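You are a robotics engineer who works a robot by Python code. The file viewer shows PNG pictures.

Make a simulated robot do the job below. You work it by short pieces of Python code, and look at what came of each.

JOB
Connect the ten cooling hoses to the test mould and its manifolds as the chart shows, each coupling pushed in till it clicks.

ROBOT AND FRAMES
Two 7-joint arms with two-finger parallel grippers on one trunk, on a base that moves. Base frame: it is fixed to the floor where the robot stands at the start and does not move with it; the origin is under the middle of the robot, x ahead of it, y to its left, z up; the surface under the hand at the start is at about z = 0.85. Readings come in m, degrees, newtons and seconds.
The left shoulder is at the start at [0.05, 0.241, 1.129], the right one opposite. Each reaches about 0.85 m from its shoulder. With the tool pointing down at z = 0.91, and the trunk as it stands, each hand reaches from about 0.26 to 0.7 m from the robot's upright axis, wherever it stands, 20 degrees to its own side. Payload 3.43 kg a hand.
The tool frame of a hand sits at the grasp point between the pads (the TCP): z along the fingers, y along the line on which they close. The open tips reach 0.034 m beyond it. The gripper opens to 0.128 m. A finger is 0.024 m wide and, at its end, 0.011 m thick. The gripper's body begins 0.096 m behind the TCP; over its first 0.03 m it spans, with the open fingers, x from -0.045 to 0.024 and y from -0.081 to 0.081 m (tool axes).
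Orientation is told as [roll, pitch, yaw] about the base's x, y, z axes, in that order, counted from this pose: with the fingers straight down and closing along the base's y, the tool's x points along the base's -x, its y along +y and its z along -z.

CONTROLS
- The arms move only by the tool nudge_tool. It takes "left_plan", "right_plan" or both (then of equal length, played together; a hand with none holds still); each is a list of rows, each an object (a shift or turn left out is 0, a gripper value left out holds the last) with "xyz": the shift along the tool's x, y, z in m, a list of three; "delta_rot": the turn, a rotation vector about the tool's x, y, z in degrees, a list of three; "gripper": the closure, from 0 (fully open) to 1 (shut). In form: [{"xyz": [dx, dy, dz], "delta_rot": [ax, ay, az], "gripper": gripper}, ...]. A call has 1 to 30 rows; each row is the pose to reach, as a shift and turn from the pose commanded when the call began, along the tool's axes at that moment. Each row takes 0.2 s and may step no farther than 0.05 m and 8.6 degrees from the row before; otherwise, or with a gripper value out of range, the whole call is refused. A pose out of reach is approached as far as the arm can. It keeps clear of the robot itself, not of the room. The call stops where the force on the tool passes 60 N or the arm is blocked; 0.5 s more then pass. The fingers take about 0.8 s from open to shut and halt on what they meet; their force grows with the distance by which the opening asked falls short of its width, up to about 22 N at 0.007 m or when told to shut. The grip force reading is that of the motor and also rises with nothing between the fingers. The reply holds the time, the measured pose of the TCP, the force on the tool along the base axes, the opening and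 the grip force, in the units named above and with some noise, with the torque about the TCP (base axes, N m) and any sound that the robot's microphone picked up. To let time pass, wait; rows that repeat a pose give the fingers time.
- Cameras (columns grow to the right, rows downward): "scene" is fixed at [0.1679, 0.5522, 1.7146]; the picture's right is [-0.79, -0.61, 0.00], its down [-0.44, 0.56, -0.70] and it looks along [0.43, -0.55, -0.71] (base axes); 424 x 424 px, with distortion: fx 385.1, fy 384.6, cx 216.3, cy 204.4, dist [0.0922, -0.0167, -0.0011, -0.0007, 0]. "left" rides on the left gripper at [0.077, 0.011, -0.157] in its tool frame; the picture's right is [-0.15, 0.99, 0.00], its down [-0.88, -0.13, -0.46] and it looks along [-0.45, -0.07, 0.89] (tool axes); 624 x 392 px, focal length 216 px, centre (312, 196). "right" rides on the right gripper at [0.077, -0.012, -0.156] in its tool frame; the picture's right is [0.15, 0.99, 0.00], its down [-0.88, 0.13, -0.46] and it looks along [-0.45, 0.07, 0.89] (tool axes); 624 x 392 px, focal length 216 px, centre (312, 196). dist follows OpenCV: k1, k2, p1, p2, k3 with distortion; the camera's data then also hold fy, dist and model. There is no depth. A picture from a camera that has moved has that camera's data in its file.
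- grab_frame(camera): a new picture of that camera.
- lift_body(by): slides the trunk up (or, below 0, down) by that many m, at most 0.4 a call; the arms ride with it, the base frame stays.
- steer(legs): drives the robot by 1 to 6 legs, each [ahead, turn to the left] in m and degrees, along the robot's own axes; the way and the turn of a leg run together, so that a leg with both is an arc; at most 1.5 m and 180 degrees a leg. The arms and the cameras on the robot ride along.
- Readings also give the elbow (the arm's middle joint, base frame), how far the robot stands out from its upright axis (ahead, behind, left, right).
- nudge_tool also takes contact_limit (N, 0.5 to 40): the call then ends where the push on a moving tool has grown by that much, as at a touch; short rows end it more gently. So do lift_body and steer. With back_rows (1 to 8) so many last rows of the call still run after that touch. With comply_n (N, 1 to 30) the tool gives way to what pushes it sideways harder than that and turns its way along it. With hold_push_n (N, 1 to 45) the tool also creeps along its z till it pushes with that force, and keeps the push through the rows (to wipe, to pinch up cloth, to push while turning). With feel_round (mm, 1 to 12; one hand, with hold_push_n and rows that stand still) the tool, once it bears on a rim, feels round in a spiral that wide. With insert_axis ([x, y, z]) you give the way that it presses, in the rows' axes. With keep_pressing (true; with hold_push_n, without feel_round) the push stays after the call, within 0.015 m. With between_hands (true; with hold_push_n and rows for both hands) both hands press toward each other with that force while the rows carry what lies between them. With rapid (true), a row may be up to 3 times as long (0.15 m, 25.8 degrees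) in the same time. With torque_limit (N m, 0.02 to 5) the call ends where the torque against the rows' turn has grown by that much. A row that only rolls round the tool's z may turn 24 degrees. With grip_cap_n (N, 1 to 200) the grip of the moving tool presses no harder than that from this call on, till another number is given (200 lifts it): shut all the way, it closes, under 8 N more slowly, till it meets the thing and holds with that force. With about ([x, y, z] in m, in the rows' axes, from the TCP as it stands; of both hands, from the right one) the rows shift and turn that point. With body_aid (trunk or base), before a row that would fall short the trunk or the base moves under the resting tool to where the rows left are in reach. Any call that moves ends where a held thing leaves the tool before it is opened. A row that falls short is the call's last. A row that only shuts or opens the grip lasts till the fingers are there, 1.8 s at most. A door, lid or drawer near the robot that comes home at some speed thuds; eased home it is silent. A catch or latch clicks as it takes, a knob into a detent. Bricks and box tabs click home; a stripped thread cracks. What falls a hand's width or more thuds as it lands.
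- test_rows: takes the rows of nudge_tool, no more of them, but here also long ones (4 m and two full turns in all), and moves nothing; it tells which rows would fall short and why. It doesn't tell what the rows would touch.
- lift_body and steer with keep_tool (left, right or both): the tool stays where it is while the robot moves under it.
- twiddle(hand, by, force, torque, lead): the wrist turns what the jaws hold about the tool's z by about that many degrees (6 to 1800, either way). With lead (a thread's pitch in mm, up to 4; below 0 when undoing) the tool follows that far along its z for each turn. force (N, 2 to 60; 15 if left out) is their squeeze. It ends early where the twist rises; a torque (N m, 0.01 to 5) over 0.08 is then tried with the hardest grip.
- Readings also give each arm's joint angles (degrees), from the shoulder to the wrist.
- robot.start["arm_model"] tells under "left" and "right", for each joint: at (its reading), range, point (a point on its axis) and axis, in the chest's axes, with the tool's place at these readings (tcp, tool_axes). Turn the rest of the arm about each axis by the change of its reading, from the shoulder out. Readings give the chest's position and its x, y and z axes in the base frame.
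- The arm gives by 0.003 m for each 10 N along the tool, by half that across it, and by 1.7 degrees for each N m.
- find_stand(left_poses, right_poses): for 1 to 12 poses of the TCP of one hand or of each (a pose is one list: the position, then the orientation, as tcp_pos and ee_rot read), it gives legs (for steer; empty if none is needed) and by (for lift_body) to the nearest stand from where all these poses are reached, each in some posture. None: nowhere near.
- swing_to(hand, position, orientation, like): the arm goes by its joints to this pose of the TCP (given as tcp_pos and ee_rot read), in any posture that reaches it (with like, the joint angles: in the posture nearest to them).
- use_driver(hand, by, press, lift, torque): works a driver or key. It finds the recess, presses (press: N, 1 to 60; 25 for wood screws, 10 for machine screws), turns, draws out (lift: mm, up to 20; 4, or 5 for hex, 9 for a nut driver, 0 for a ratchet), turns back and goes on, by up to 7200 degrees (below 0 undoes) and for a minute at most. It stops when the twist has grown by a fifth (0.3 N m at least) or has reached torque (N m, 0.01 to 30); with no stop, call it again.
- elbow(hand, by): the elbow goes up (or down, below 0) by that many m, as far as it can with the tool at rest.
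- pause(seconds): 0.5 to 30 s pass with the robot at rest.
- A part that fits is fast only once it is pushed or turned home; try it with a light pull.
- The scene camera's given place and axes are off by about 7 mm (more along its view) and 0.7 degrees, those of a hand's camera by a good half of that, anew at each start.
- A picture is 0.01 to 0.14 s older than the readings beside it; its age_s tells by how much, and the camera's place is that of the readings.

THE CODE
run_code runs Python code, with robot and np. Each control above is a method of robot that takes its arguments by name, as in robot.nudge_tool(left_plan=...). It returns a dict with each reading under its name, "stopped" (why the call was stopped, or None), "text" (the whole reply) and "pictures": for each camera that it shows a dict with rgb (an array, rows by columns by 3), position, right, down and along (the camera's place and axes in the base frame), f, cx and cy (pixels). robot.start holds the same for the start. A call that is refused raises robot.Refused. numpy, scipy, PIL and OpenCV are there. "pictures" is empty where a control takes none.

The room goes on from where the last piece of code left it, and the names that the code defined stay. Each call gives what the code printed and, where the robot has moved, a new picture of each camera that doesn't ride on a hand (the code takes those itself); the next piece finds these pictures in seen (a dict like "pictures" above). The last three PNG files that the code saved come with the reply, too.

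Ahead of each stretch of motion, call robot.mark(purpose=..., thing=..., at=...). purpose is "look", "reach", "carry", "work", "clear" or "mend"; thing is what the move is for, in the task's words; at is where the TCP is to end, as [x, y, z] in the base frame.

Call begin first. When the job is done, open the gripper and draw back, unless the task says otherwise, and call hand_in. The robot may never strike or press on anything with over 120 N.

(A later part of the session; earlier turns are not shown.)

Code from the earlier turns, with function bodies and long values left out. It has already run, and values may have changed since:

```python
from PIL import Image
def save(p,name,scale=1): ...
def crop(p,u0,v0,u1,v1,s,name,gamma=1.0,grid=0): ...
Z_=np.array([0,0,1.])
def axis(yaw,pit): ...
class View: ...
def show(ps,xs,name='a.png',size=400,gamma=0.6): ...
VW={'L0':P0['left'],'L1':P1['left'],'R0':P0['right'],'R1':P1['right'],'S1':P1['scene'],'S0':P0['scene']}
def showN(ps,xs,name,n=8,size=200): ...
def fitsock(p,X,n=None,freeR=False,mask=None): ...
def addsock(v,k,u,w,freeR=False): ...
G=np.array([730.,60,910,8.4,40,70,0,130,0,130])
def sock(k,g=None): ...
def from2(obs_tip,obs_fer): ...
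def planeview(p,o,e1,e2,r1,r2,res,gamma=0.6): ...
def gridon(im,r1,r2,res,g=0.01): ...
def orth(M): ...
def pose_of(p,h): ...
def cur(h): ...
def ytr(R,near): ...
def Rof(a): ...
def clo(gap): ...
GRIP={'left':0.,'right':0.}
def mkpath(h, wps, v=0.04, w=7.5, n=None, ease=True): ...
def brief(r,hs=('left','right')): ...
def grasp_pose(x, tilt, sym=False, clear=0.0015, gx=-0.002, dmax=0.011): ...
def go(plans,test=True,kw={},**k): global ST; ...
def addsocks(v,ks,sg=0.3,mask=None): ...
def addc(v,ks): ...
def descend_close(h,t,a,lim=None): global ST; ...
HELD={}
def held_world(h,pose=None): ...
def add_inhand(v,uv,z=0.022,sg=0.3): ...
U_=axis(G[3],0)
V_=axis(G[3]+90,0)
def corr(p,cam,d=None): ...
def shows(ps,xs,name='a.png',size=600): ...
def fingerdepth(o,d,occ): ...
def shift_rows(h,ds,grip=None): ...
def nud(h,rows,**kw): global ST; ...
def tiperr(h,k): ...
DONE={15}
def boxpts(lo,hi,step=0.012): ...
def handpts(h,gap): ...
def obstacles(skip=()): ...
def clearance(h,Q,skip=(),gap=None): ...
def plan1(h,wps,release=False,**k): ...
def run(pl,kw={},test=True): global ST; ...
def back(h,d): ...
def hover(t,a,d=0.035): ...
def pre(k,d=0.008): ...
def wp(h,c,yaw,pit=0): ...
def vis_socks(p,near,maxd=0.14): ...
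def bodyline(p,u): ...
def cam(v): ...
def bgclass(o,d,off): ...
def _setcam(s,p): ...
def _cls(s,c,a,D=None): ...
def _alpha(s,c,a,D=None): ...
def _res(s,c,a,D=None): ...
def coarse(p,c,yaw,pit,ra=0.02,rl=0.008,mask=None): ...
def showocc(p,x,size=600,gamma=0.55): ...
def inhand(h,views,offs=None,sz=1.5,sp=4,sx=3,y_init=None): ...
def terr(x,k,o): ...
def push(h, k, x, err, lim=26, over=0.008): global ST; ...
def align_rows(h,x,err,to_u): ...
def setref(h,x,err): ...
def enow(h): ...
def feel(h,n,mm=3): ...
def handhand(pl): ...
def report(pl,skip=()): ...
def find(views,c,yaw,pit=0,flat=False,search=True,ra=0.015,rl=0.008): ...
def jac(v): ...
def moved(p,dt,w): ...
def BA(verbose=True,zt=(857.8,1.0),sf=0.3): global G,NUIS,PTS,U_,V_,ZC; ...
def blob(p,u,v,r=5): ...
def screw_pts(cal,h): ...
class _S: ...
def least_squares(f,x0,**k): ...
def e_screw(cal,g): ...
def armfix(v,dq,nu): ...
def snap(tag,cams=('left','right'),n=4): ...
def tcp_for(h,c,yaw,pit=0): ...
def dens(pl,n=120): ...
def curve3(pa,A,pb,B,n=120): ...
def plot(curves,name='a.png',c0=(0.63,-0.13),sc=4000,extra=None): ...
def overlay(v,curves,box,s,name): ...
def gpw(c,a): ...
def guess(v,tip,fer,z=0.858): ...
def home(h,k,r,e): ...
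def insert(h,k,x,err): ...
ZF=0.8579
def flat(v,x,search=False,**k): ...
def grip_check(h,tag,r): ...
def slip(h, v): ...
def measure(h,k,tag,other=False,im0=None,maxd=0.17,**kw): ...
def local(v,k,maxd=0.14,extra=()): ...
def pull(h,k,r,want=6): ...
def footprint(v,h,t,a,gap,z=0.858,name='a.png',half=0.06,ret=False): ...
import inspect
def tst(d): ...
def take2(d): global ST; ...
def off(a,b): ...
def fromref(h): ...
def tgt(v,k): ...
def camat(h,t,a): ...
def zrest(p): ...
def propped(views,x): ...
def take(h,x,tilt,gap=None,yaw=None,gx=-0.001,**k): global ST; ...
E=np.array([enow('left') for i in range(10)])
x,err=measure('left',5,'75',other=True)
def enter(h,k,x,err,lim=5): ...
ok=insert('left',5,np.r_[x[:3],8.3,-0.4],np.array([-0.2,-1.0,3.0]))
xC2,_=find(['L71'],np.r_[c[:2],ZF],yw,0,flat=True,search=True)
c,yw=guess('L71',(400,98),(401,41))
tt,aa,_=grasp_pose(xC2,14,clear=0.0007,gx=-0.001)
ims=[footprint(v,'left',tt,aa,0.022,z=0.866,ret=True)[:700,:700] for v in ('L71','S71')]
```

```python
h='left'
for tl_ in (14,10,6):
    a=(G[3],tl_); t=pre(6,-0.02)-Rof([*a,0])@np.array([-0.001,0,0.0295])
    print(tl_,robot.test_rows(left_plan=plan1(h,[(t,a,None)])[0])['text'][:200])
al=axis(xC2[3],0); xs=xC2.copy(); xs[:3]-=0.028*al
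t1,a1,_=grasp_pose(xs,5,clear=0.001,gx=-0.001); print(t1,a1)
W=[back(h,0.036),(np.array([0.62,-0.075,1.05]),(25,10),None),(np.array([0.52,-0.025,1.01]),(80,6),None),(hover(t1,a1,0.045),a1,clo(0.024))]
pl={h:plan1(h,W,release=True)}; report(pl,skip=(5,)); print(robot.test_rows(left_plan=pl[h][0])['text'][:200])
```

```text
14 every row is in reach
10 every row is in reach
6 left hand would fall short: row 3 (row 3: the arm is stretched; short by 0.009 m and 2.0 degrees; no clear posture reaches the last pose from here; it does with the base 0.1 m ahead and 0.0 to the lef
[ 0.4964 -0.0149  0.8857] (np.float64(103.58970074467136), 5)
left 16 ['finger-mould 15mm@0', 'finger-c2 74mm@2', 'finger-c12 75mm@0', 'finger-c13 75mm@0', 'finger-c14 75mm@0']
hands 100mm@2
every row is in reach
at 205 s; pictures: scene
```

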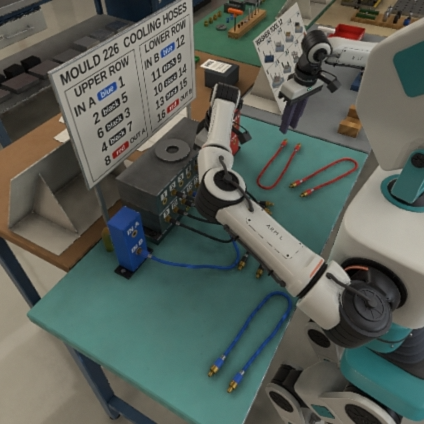

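```python
W=[back(h,0.036),(np.array([0.62,-0.075,1.055]),(25,10),None),(np.array([0.51,-0.027,1.025]),(80,6),None),(hover(t1,a1,0.045),a1,clo(0.024))]
pl={h:plan1(h,W,release=True)}
robot.mark(purpose="reach",thing="coupling of the black hose for 6-3",at=[float(q) for q in t1])
r=run(pl); snap('76',('left','right','scene')); save(VW['L76'],'b.png',2); save(VW['R76'],'c.png',2)
xC2=flat('L76',xC2); xs=xC2.copy(); xs[:3]-=0.028*axis(xC2[3],0); t1,a1,_=grasp_pose(xs,5,clear=0.001,gx=-0.001); footprint('L76',h,t1,a1,0.023,z=0.858)
```

```text
t 210.8 stopped: None
  left [ 0.4938 -0.0189  0.9346] [0.4, -5.0, 103.5] F [0.1, -0.2, 0.1] gap 0.024 0.1 q [109.2, 20.6, -102.6, 110.8, -73.7, 83.5, 9.8]
  > left joints allow a turn about the tool's z of: [180.0, -200.0]
found [  0.4894   0.0168   0.8579 103.3689   0.    ] 0.0061
at 211 s; pictures: scene, b.png, c.png, a.png
```

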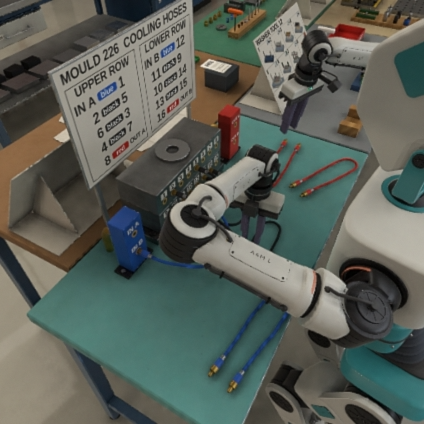

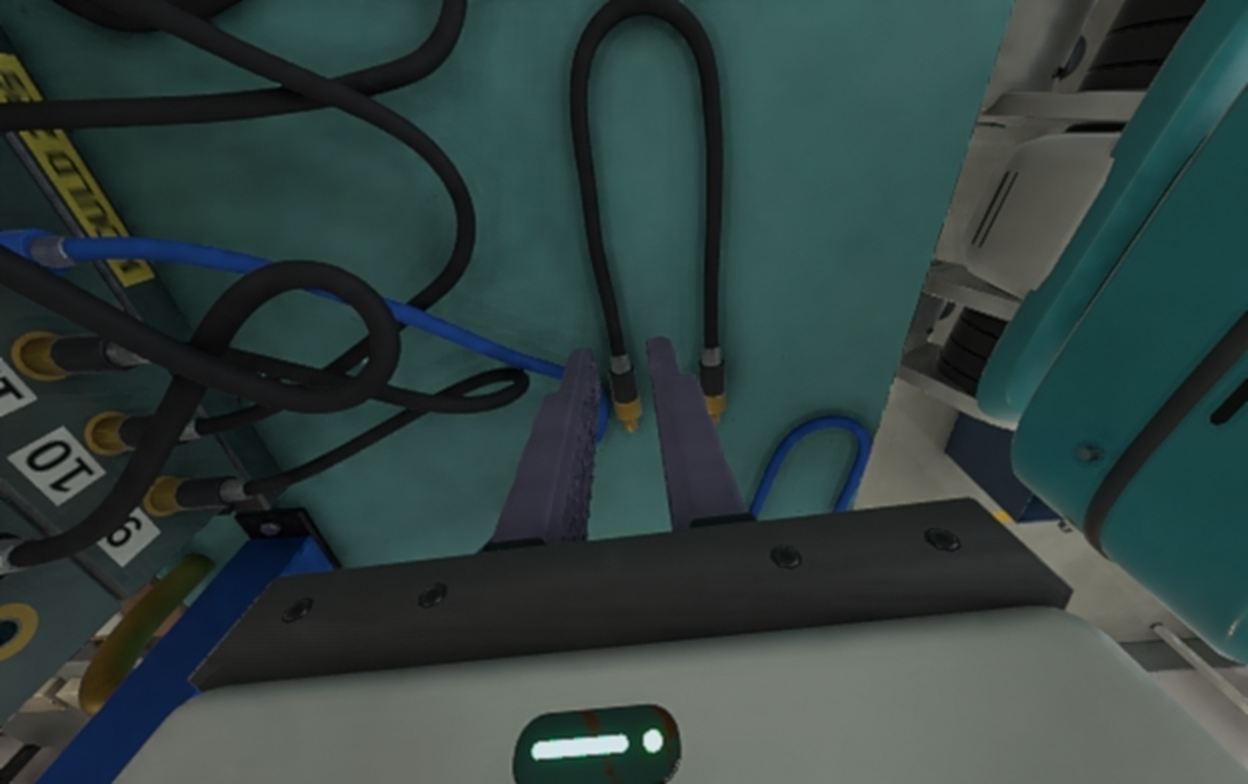

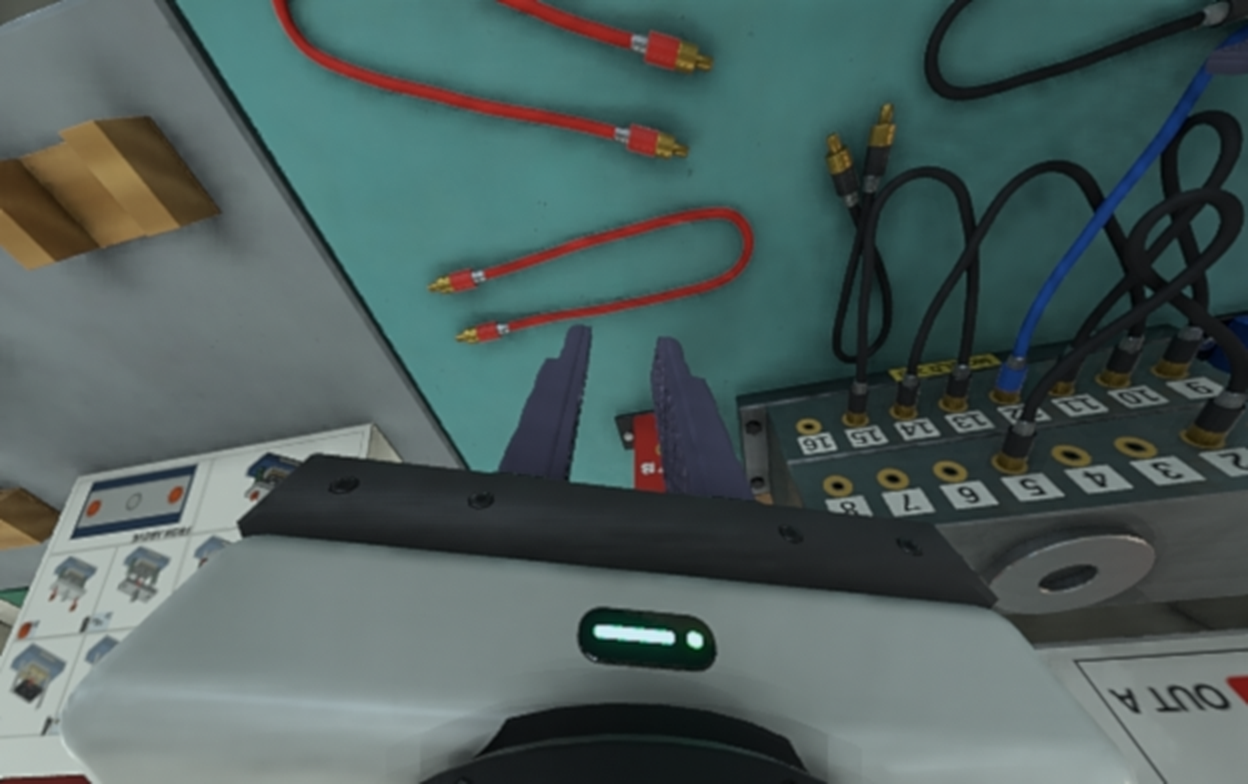

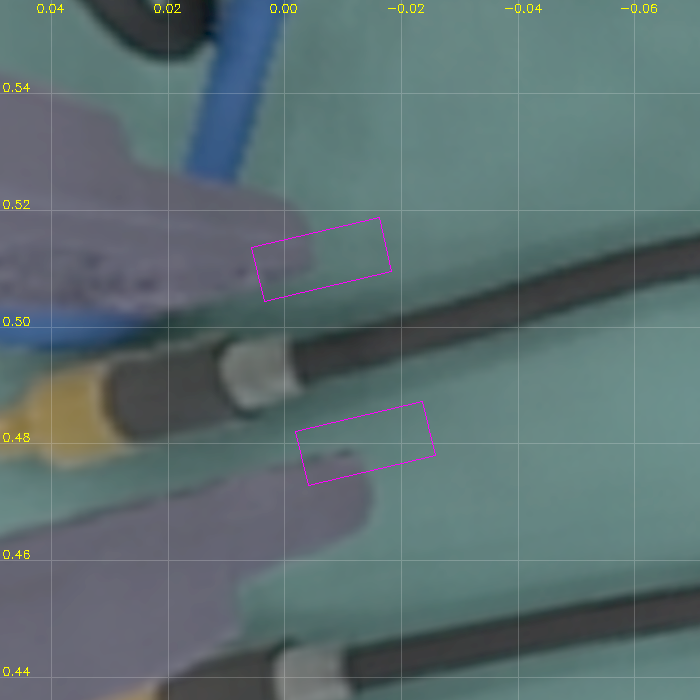

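```python
h='left'; al=axis(xC2[3],0)
def gp(s,tilt,clear=0.0012):
    xs=xC2.copy(); xs[:3]+=s*al; t,a,_=grasp_pose(xs,tilt,clear=clear,gx=-0.001); return t,a
t1,a1=gp(-0.033,4); t2,a2=gp(-0.010,6); t3,a3=gp(0.0,13,0.0008); g=clo(0.023)
rows,Q=mkpath(h,[(t1+[0,0,0.012],a1,g),(t1,a1,g),(t2,a2,g),(t3,a3,g)],v=0.016,w=5)
print(Q[:,:5].round(4))
r=run({h:(rows,Q)}); snap('77',(h,)); crop(VW['L77'],240,110,380,250,6,'a.png',0.6); print(flat('L77',xC2))
```

```text
[[  0.4957  -0.0192   0.9249 103.3718   4.6712]
 [  0.4973  -0.0184   0.9095 103.3695   4.1381]
 [  0.4977  -0.0182   0.894  103.3689   4.    ]
 [  0.496   -0.0112   0.8859 103.3689   4.4345]
 [  0.4924   0.0038   0.886  103.3689   6.222 ]
 [  0.4912   0.0091   0.886  103.3689  11.0634]
 [  0.4911   0.0095   0.886  103.3689  13.    ]]
t 212.7 stopped: None
  left [0.4916 0.0083 0.8859] [0.1, -12.7, 103.3] F [0.7, -3.8, 3.9] gap 0.0231 0.1 q [105.4, 18.7, -108.5, 110.2, -78.0, 85.1, 10.4]
  > left joints allow a turn about the tool's z of: [180.0, -190.0]
found [  0.4887   0.0159   0.8579 103.4625   0.    ] 0.0084
[  0.4887   0.0159   0.8579 103.4625   0.    ]
at 213 s; pictures: scene, a.png
```

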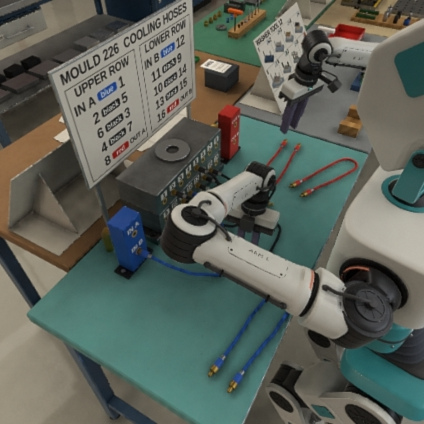

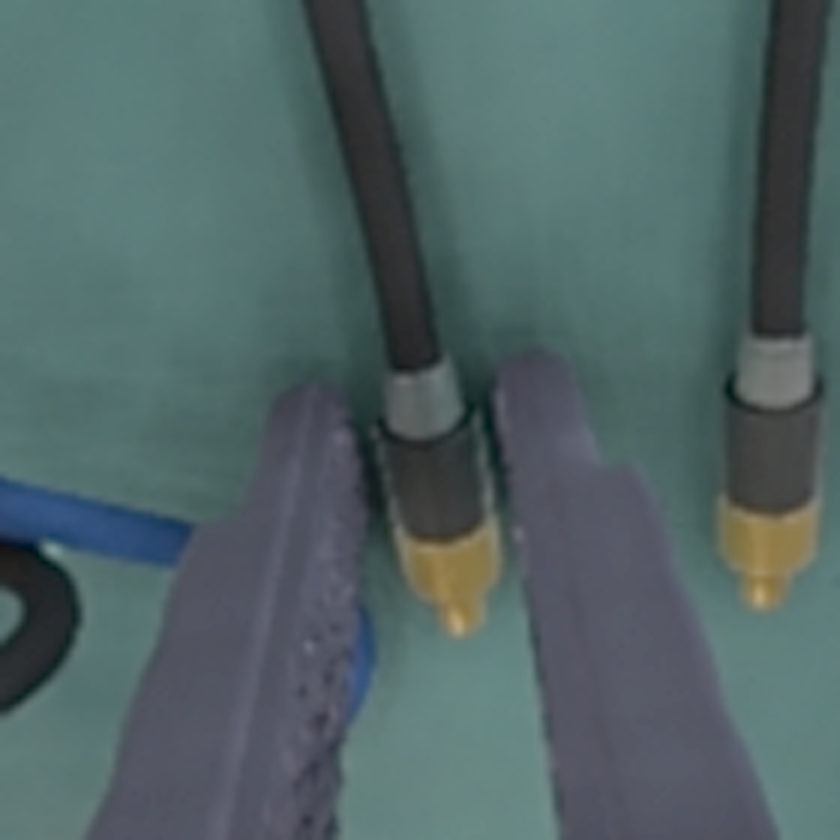

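```python
h='left'; k=6; xC2=flat('L77',xC2)
r=nud(h,[{'gripper':1.0}]); GRIP[h]=1.0
tc,Rc=cur(h); gg=Rc.T@(xC2[:3]-tc); al=Rc.T@axis(*xC2[3:]); print('in tool',gg,al); gg[1]=0; gg[2]=0.5*(gg[2]+0.0293)
HELD[h]=(gg,np.degrees(np.arctan2(al[2],abs(al[0]))),False); im0=grip_check(h,'78',r)
W=[wp(h,(0.485,0.006,0.89),102),wp(h,(0.485,-0.03,0.965),85),wp(h,(0.55,-0.125,0.995),48),wp(h,pre(k,0.06)-0.010*V_+[0,0,0.006],16),wp(h,pre(k,0.018)-0.001*V_,G[3]),wp(h,pre(k,0.005),G[3])]
pl={h:plan1(h,W)}; report(pl)
robot.mark(purpose="carry",thing="black hose 6-3: first coupling to port 6",at=[float(q) for q in W[-1][0]])
r=run(pl); x,err=measure(h,k,'79',other=True,im0=im0); save(VW['R79'],'c.png',2); save(VW['L79'],'b.png',2)
```

```text
found [  0.4887   0.0159   0.8579 103.4625   0.    ] 0.0084
t 213.4 stopped: None
  left [0.492  0.0101 0.8857] [0.0, -12.7, 103.3] F [0.5, -1.4, 3.2] gap 0.0147 21.9 q [105.4, 18.8, -108.5, 110.3, -78.1, 85.1, 10.3]
  > left_mean force: [0.57, -2.28, 2.93]
  > right_mean force: [-0.19, -0.17, -0.04]
  > left joints allow a turn about the tool's z of: [180.0, -190.0]
in tool [-0.0007  0.0024  0.0286] [-0.9755  0.0049  0.22  ]
in hand [-1.2 -0.1 29. ] [12.7  0.1] was [-0.7  0.  29. ] 12.7 0.0072
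left 16 ['finger-c5 14mm@15', 'finger-mould 28mm@15', 'finger-c14 55mm@15', 'finger-c15 56mm@15', 'finger-c13 56mm@15']
hands 23mm@11
t 217.1 stopped: None
  left [ 0.7019 -0.1367  1.0112] [0.2, -12.8, 8.8] F [-0.3, 0.4, -0.7] gap 0.0147 22.1 q [105.1, -8.8, -93.7, 48.9, -86.6, 90.3, -113.9]
  > left joints allow a turn about the tool's z of: [50.0, -290.0]
L79 3:(1.0,-2.7) 4:(0.6,-2.7) 8:(-1.6,-2.8)
slip px [2.13, 0.2]
as grasped [ 0.7079 -0.1359  0.9827  8.7945  0.1042] [-7.   1.2  0.4]
in hand [-1.2  0.  29. ] [12.7  0. ] was [-1.2  0.  29. ] 12.7 0.0065
own view [ 0.7079 -0.1359  0.9827  8.7945  0.1042] [-7.   1.2  0.4]
R79 3:(0.8,-0.1) 7:(0.5,-0.3) 8:(0.4,-0.4) 16:(0.2,-0.6)
in hand [-1.6 -0.1 29.9] [12.6 -0.1] was [-1.2  0.  29. ] 12.7 0.0061
two views [ 0.7086 -0.1359  0.9819  8.6711  0.2275] [-6.3  1.1 -0.3]
at 217 s; pictures: scene, a.png, c.png, b.png
```

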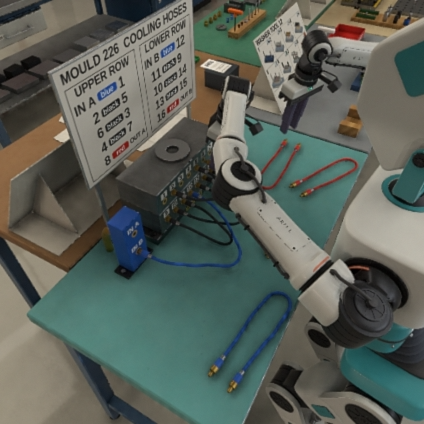

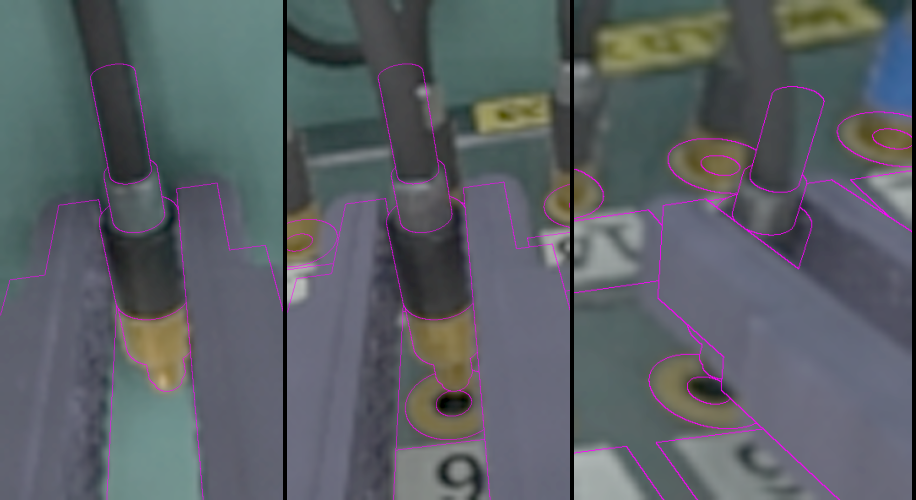

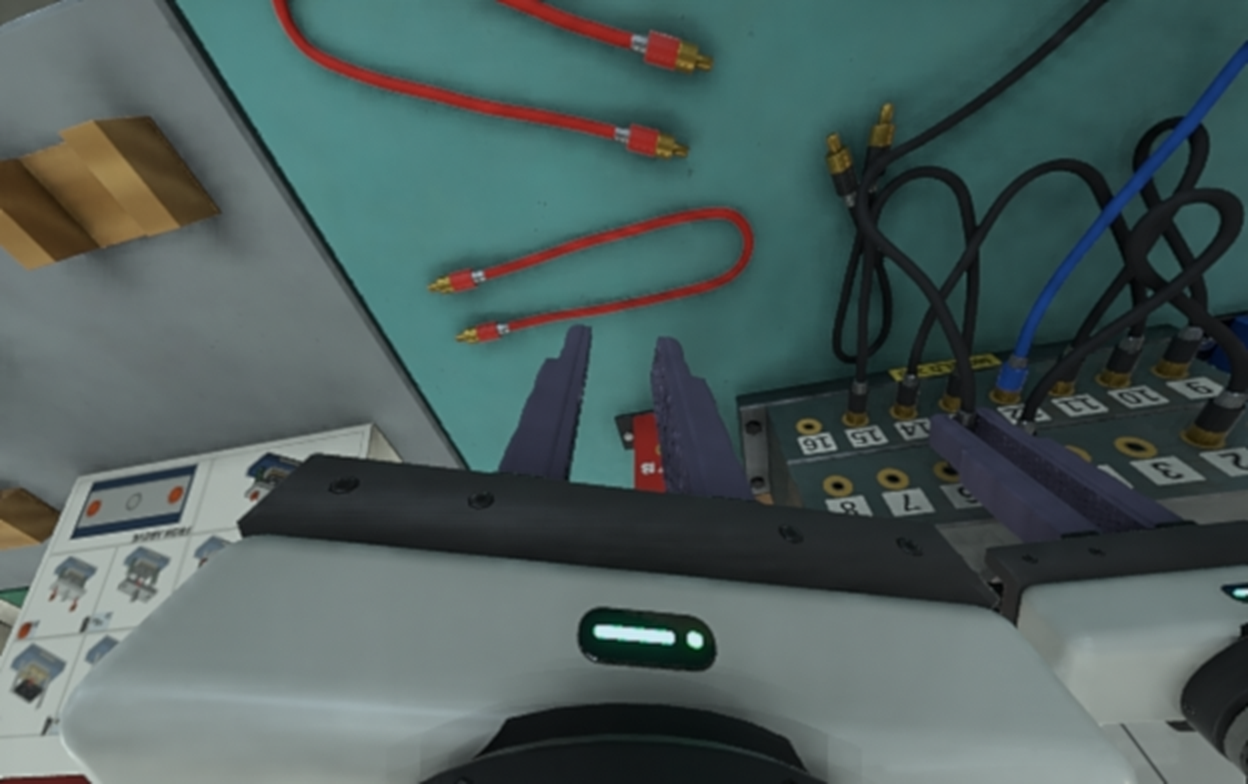

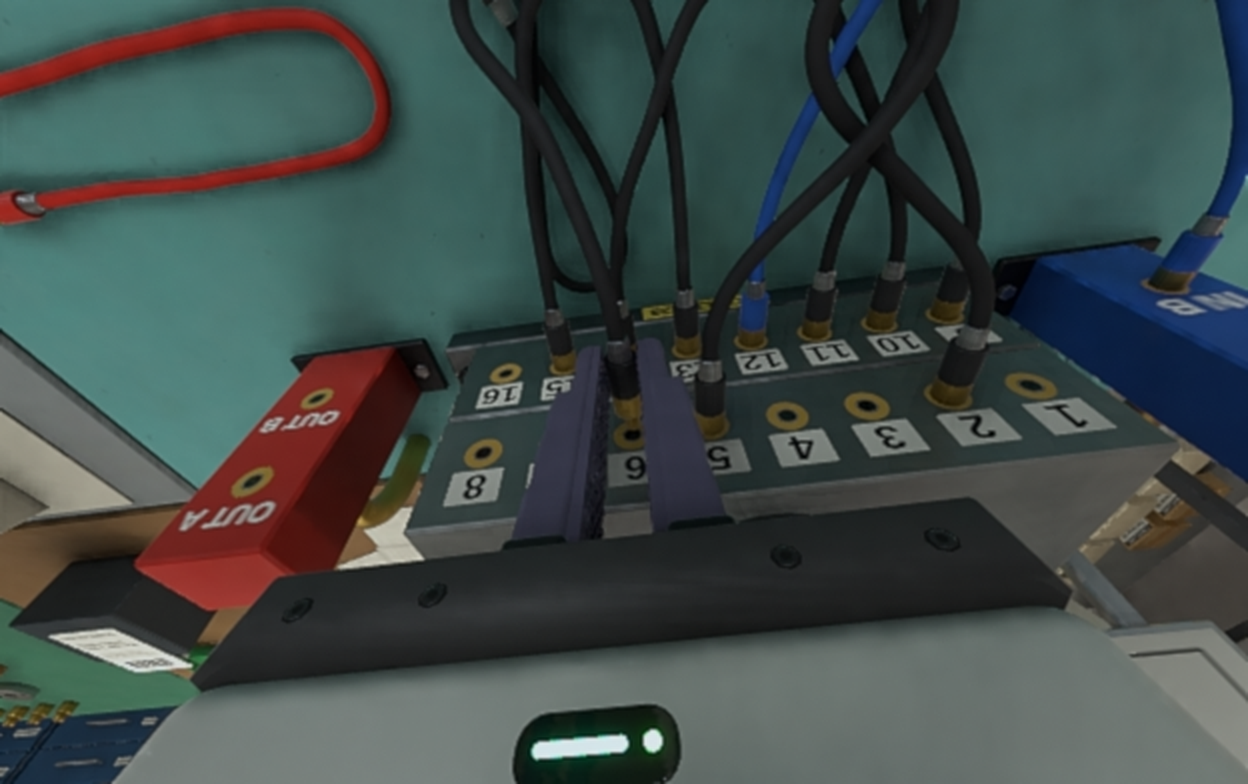

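```python
ok=insert('left',6,x,np.array([-6.6,1.1,0.0])); print(ok,DONE)
snap('80',('left','right','scene')); crop(VW['S80'],180,160,320,300,6,'a.png',0.7)
```

```text
t 217.8 stopped: None
  left [ 0.7059 -0.138   1.0099] [0.3, -12.8, 8.4] F [0.2, 0.8, -0.6] gap 0.0147 21.9 q [104.9, -9.6, -93.8, 46.9, -86.7, 90.1, -115.6]
  > left joints allow a turn about the tool's z of: [50.0, -290.0]
aligned [-2.2 -1.3  1.1 -0.1  0.2]
t 219.4 stopped: stopped in row 3 (left hand): the force on the tool changed by as much as was asked; the commanded pose now lies on the row's line, as far along as the tool got
  left [ 0.7121 -0.1358  1.0116] [0.1, -12.6, 8.4] F [-0.8, -0.8, 0.8] gap 0.0147 21.7 q [104.8, -10.3, -93.7, 44.4, -86.6, 90.3, -117.4]
  > left joints allow a turn about the tool's z of: [50.0, -290.0]
  > stopped in row 3 (left hand): the force on the tool changed by as much as was asked; the commanded pose now lies on the row's line, as far along as the tool got
entered [ 3.  -0.6  2.5 -0.   0. ]
t 220.5 stopped: None
  left [ 0.7209 -0.1343  1.013 ] [0.5, -11.3, 8.1] F [-14.7, 0.7, 0.0] gap 0.0147 22.0 q [104.2, -13.8, -93.7, 35.6, -86.0, 91.4, -122.9]
  > left joints allow a turn about the tool's z of: [50.0, -290.0]
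  > heard: snap
pressed [12.8 -0.1  1.1 -0.  -1.2]
t 221.3 stopped: None
  left [ 0.7198 -0.1344  1.0122] [0.1, -13.0, 8.3] F [2.9, 0.1, -1.8] gap 0.0147 22.0 q [104.6, -11.3, -93.8, 41.6, -86.8, 90.1, -119.2]
  > left joints allow a turn about the tool's z of: [50.0, -290.0]
pull 2.9 N moved -2.1 mm HOLDS
[11.4 -0.   0.8 -0.   0.2]
True {2, 5, 6, 'INB', 9, 10, 11, 12, 13, 14, 15}
at 221 s; pictures: scene, a.png
```

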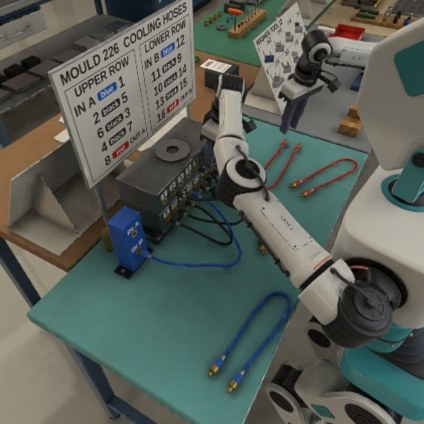

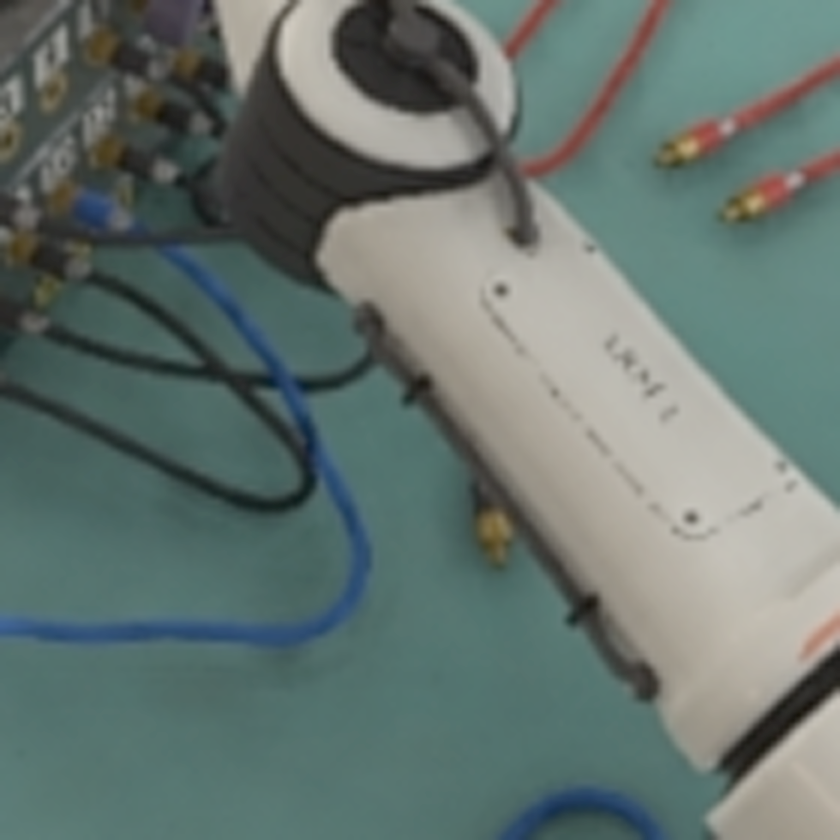

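```python
r=nud('left',shift_rows('left',[-0.0017*U_])); print(enow('left'))
c,yw=guess('S80',(180+497/6,160+567/6),(180+480/6,160+470/6)); print(c,yw)
```

```text
t 221.7 stopped: None
  left [ 0.7195 -0.1344  1.0119] [-0.1, -13.2, 8.4] F [7.9, -0.2, 0.4] gap 0.0147 22.1 q [104.7, -10.8, -93.9, 42.8, -87.0, 89.8, -118.5]
  > left joints allow a turn about the tool's z of: [50.0, -290.0]
[12.  -0.3  1.2 -0.1  0.6]
[ 0.4838 -0.0626  0.858 ] 131.11383740069232
at 222 s; pictures: scene
```

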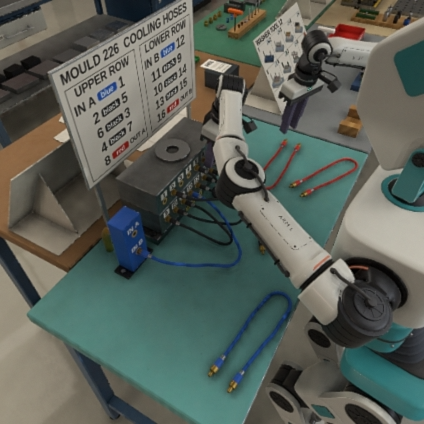

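```python
def runck(pl,skip=(),mind=40):
    report(pl,skip); d=float(handhand(pl).split()[1].split('mm')[0]); assert d>=mind,'hands too close'
    return run(pl)
h='left'
W=[back(h,0.036),(np.array([0.63,-0.10,1.055]),(22,10),None),(np.array([0.52,-0.055,1.03]),(85,3),None),(np.array([0.482,-0.060,0.945]),(128,0),None)]
pl={h:plan1(h,W,release=True)}
robot.mark(purpose="reach",thing="second coupling of the black hose 6-3",at=[0.482,-0.06,0.89])
r=runck(pl,(6,)); snap('81',('left','right','scene')); save(VW['L81'],'b.png',2)
c,yw=guess('S80',(180+497/6,160+567/6),(180+480/6,160+470/6)); x0,_=find(['L81'],np.r_[c[:2],ZF],yw,0,flat=True,search=True)
xC1,ps=propped(['L81'],x0); print(xC1)
tt,aa,gz=grasp_pose(xC1,14+xC1[4],clear=0.0007,gx=-0.001,dmax=0.007); print(tt,aa,gz)
Image.fromarray(np.hstack([showocc(ps[0],xC1,700),footprint('L81','left',tt,aa,0.031,z=0.862,ret=True)[:700]])).save('a.png')
```

```text
left 20 ['finger-c5 10mm@0', 'finger-mould 14mm@0', 'finger-c15 76mm@0', 'finger-c14 76mm@0', 'finger-c13 76mm@0']
hands 66mm@0
t 227.4 stopped: None
  left [ 0.4775 -0.0595  0.9481] [0.5, -0.7, 128.0] F [0.9, -1.2, -0.1] gap 0.0309 0.1 q [112.0, 16.6, -101.6, 111.1, -71.0, 78.4, 38.2]
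  > left joints allow a turn about the tool's z of: [210.0, -180.0]
found [  0.4816  -0.059    0.8579 132.6552   0.    ] 0.0047
[  0.4818  -0.0595 132.0559  -6.4255] 0.00479
[  0.4819  -0.0597 132.0111  -7.5598] 0.00481
[  0.4819  -0.0597 131.9889  -7.5068] 0.00481
[  0.4818  -0.0595   0.8604 132.0559  -6.4255]
[ 0.4849 -0.0629  0.887 ] (np.float64(132.05585312157427), np.float64(7.574519004776024)) 0.027000000000000003
at 227 s; pictures: scene, b.png, a.png
```

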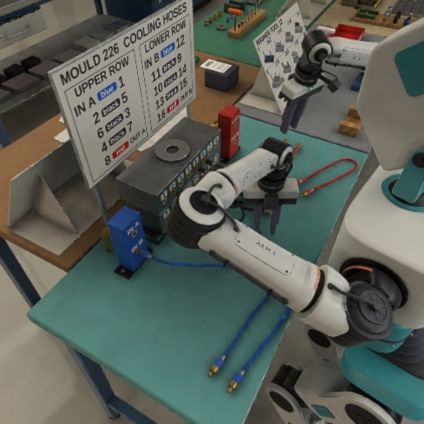

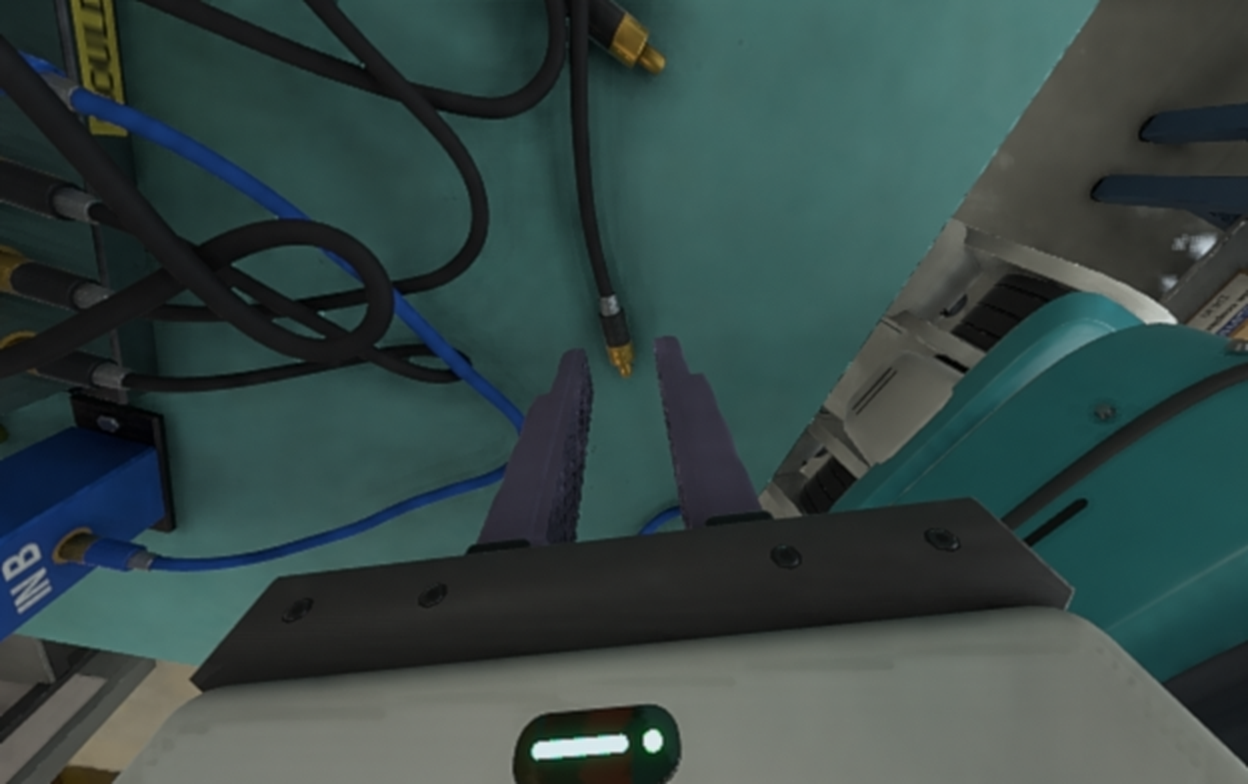

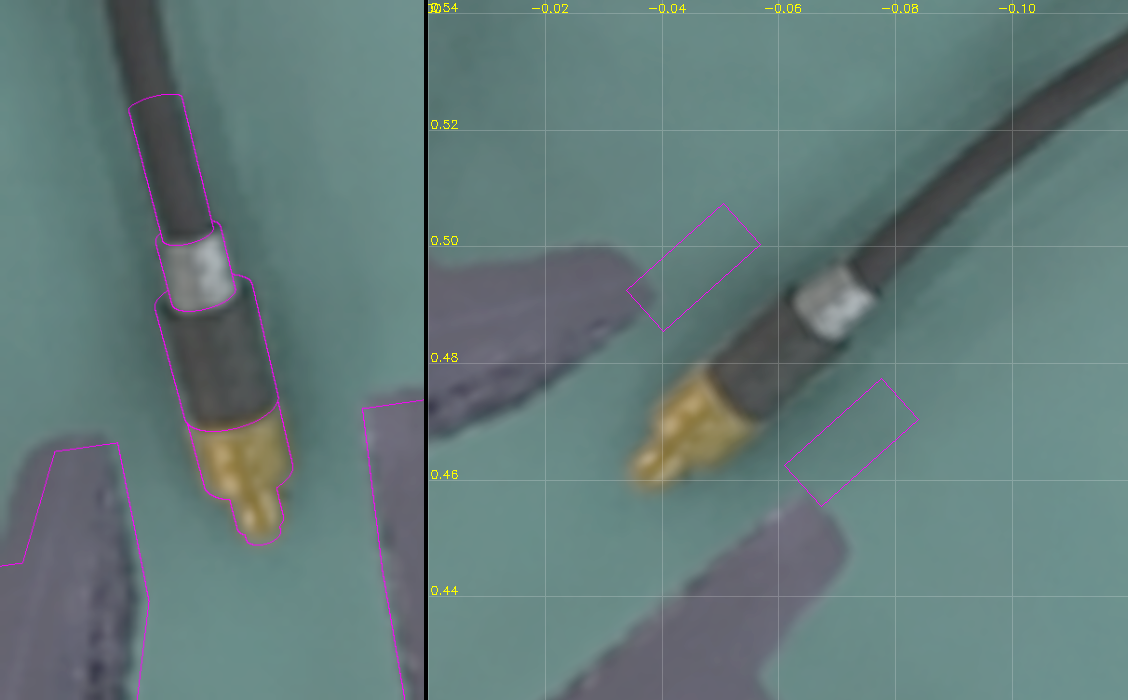

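```python
h='left'; k=3; xC1=np.r_[xC1[:2],zrest(-7),132.0,-7]
r=take(h,xC1,7,clear=0.0007,dmax=0.007); im0=grip_check(h,'82',r)
W=[wp(h,(0.486,-0.060,0.90),128,-6),wp(h,(0.51,-0.045,1.0),100,-3),wp(h,(0.58,-0.015,1.04),52),wp(h,pre(k,0.022)+[0,0,0.040],14),wp(h,pre(k,0.009)+[0,0,0.012],G[3]),wp(h,pre(k,0.005),G[3])]
pl={h:plan1(h,W)}
robot.mark(purpose="carry",thing="black hose 6-3: second coupling to port 3",at=[float(q) for q in W[-1][0]])
r=runck(pl); x,err=measure(h,k,'83',other=True,im0=im0); save(VW['R83'],'c.png',2); save(VW['L83'],'b.png',2)
```

```text
t 229.2 stopped: None
  left [ 0.4852 -0.0634  0.8889] [0.2, -6.9, 131.9] F [0.3, -0.3, -0.2] gap 0.0153 21.5 q [105.6, 11.1, -107.5, 104.4, -73.5, 77.8, 39.8]
  > left joints allow a turn about the tool's z of: [210.0, -160.0]
in tool [-0.0022  0.0003  0.0281] [-0.9703  0.0029  0.2417]
in hand [-1.5 -0.3 28.1] [13.8 -0.1] was [-2.2  0.  28.1] 14.0 0.0072
left 19 ['finger-c2 14mm@18', 'finger-mould 28mm@18', 'finger-c5 52mm@18', 'finger-c11 53mm@18', 'finger-c12 55mm@18']
hands 86mm@5
t 233.4 stopped: None
  left [ 0.6818 -0.0172  1.0124] [-0.2, -14.4, 8.5] F [0.2, 0.7, -1.2] gap 0.0153 22.1 q [106.9, 16.5, -94.7, 79.7, -87.6, 88.3, -108.9]
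  > left joints allow a turn about the tool's z of: [60.0, -280.0]
L83 1:(0.6,-0.9) 7:(-1.7,-0.6)
slip px [0.2, 0.09]
as grasped [ 0.6901 -0.016   0.986   8.3937  0.6109] [-7.2  1.9  2.1]
in hand [-1.4 -0.  28.1] [13.9 -0.4] was [-1.5  0.  28.1] 13.8 0.0065
own view [ 0.69   -0.016   0.986   7.9746  0.5468] [-7.3  1.6  2. ]
R83 3:(-2.0,-0.1) 4:(-2.0,-0.1) 7:(-1.7,0.0)
in hand [-1.9 -0.1 29.1] [12.9 -0.6] was [-1.5  0.  28.1] 13.8 0.0065
two views [ 0.6907 -0.016   0.9852  7.8346  1.5445] [-6.6  1.5  1.8]
at 233 s; pictures: scene, a.png, c.png, b.png
```

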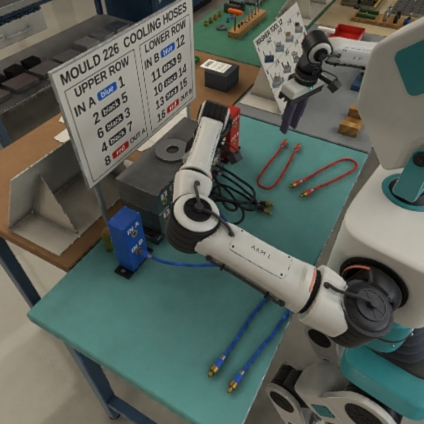

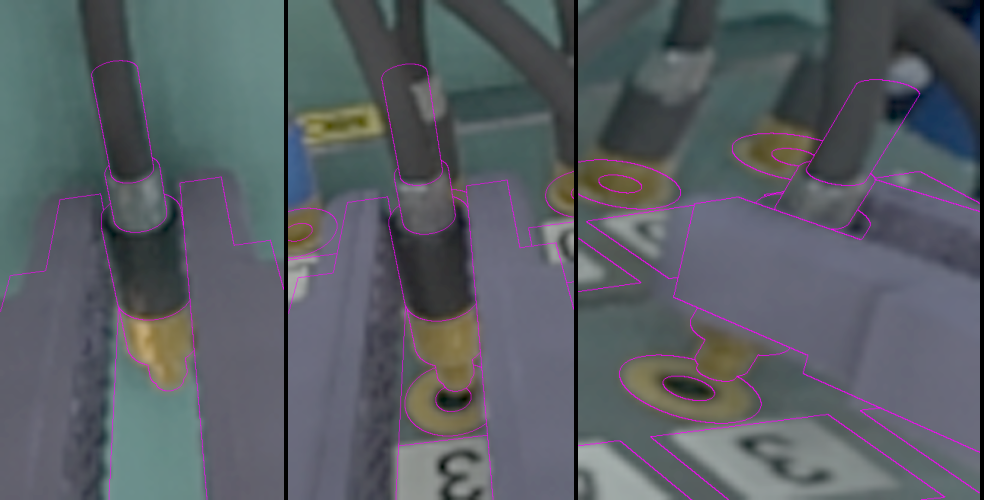

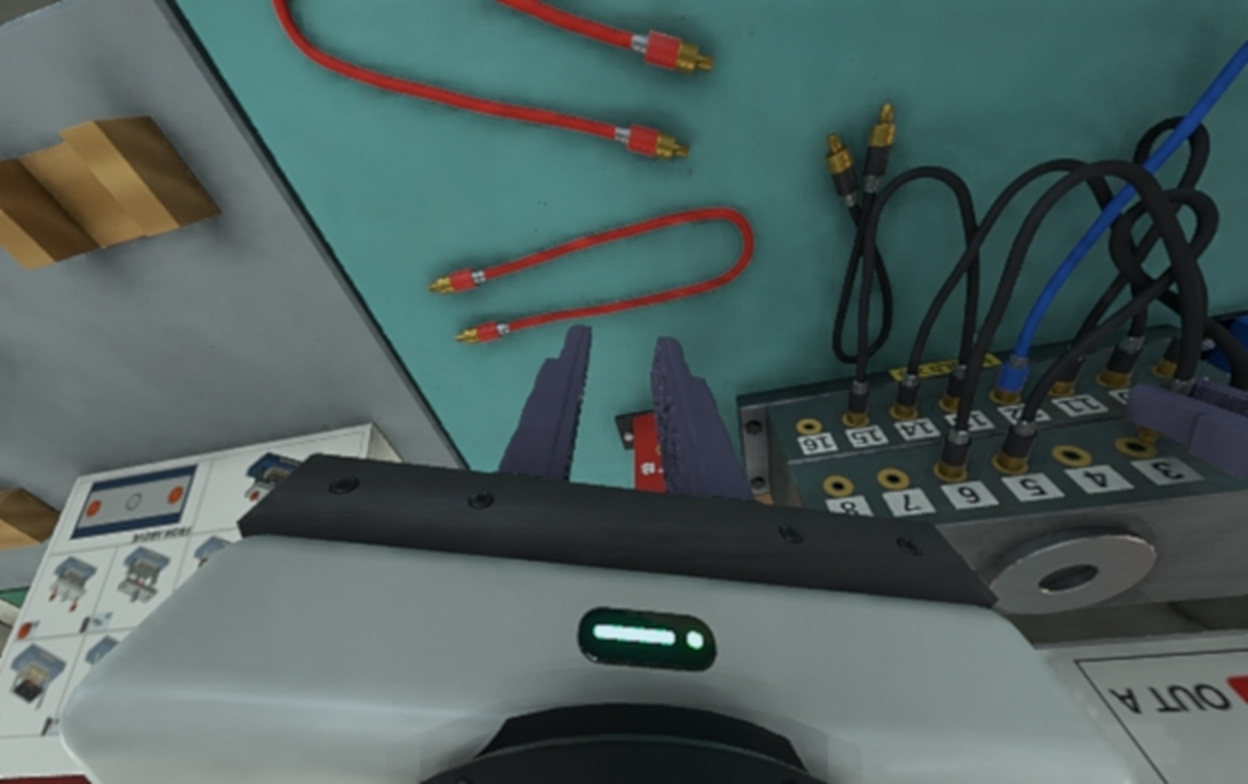

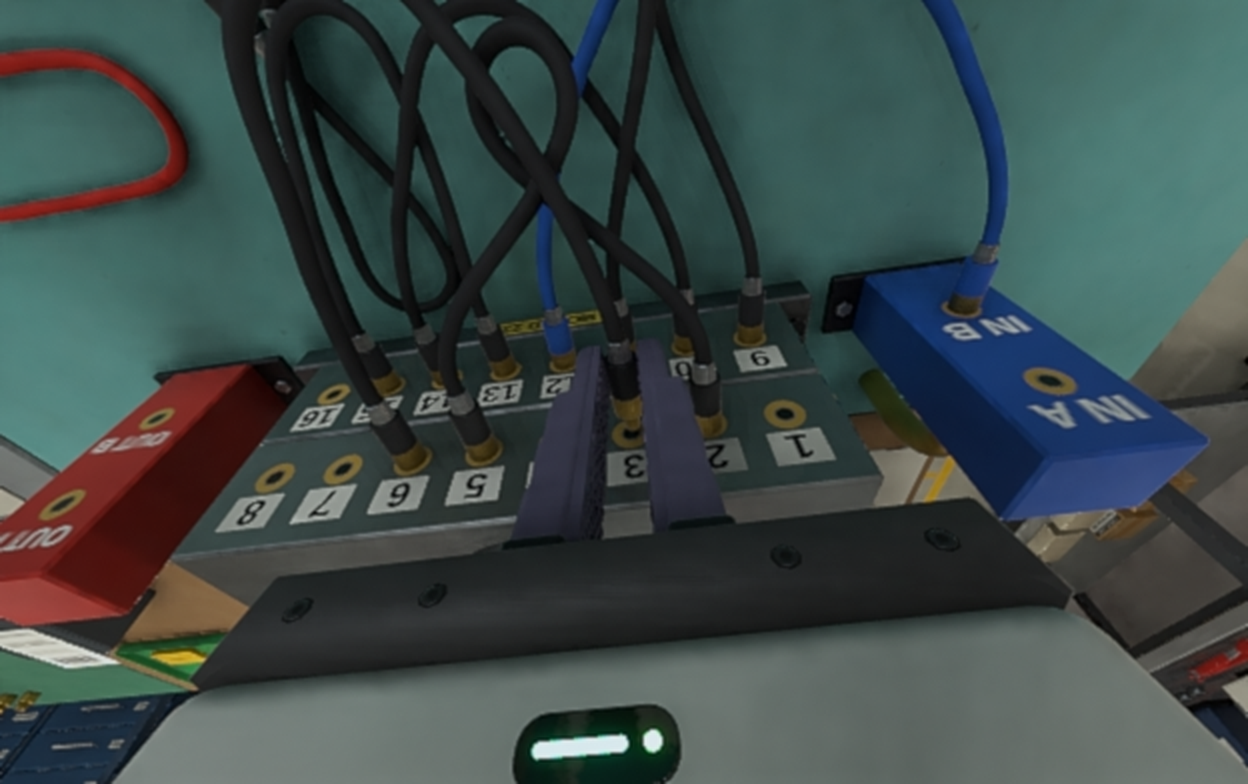

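```python
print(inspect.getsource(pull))
ok=insert('left',3,np.r_[x[:3],8.0,1.0],np.array([-6.9,1.6,1.9])); print(ok,DONE)
snap('84',('left','right','scene')); crop(VW['R84'],380,30,500,200,7,'a.png',0.6)
```

```text
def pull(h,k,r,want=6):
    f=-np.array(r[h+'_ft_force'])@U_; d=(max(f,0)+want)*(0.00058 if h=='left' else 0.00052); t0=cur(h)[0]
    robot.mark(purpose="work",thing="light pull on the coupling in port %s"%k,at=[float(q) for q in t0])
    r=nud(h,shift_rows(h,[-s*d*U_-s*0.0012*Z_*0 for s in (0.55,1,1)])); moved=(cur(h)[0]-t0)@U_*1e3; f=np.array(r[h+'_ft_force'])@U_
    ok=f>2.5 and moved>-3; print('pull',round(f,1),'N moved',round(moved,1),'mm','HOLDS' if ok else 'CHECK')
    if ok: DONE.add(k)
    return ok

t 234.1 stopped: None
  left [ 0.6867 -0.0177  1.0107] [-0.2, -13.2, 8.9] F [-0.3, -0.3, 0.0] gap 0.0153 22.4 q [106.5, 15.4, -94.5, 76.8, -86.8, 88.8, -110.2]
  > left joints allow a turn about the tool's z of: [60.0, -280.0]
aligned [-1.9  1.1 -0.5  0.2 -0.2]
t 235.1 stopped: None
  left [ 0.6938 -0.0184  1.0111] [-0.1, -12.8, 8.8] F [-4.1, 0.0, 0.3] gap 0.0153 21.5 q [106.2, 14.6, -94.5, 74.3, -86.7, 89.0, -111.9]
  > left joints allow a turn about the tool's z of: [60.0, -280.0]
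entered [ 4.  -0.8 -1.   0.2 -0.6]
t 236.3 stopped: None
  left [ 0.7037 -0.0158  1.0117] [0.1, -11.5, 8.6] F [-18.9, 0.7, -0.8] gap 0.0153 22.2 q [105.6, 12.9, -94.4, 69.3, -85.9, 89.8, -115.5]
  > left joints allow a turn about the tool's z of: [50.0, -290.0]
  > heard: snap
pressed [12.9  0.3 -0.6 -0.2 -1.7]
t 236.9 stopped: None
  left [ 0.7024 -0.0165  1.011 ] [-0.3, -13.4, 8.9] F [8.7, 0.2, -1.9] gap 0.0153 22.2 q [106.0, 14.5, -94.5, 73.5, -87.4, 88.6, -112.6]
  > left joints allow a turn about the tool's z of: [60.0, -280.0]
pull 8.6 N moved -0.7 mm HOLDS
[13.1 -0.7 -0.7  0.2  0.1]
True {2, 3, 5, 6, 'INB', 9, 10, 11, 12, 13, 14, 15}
at 237 s; pictures: scene, a.png
```

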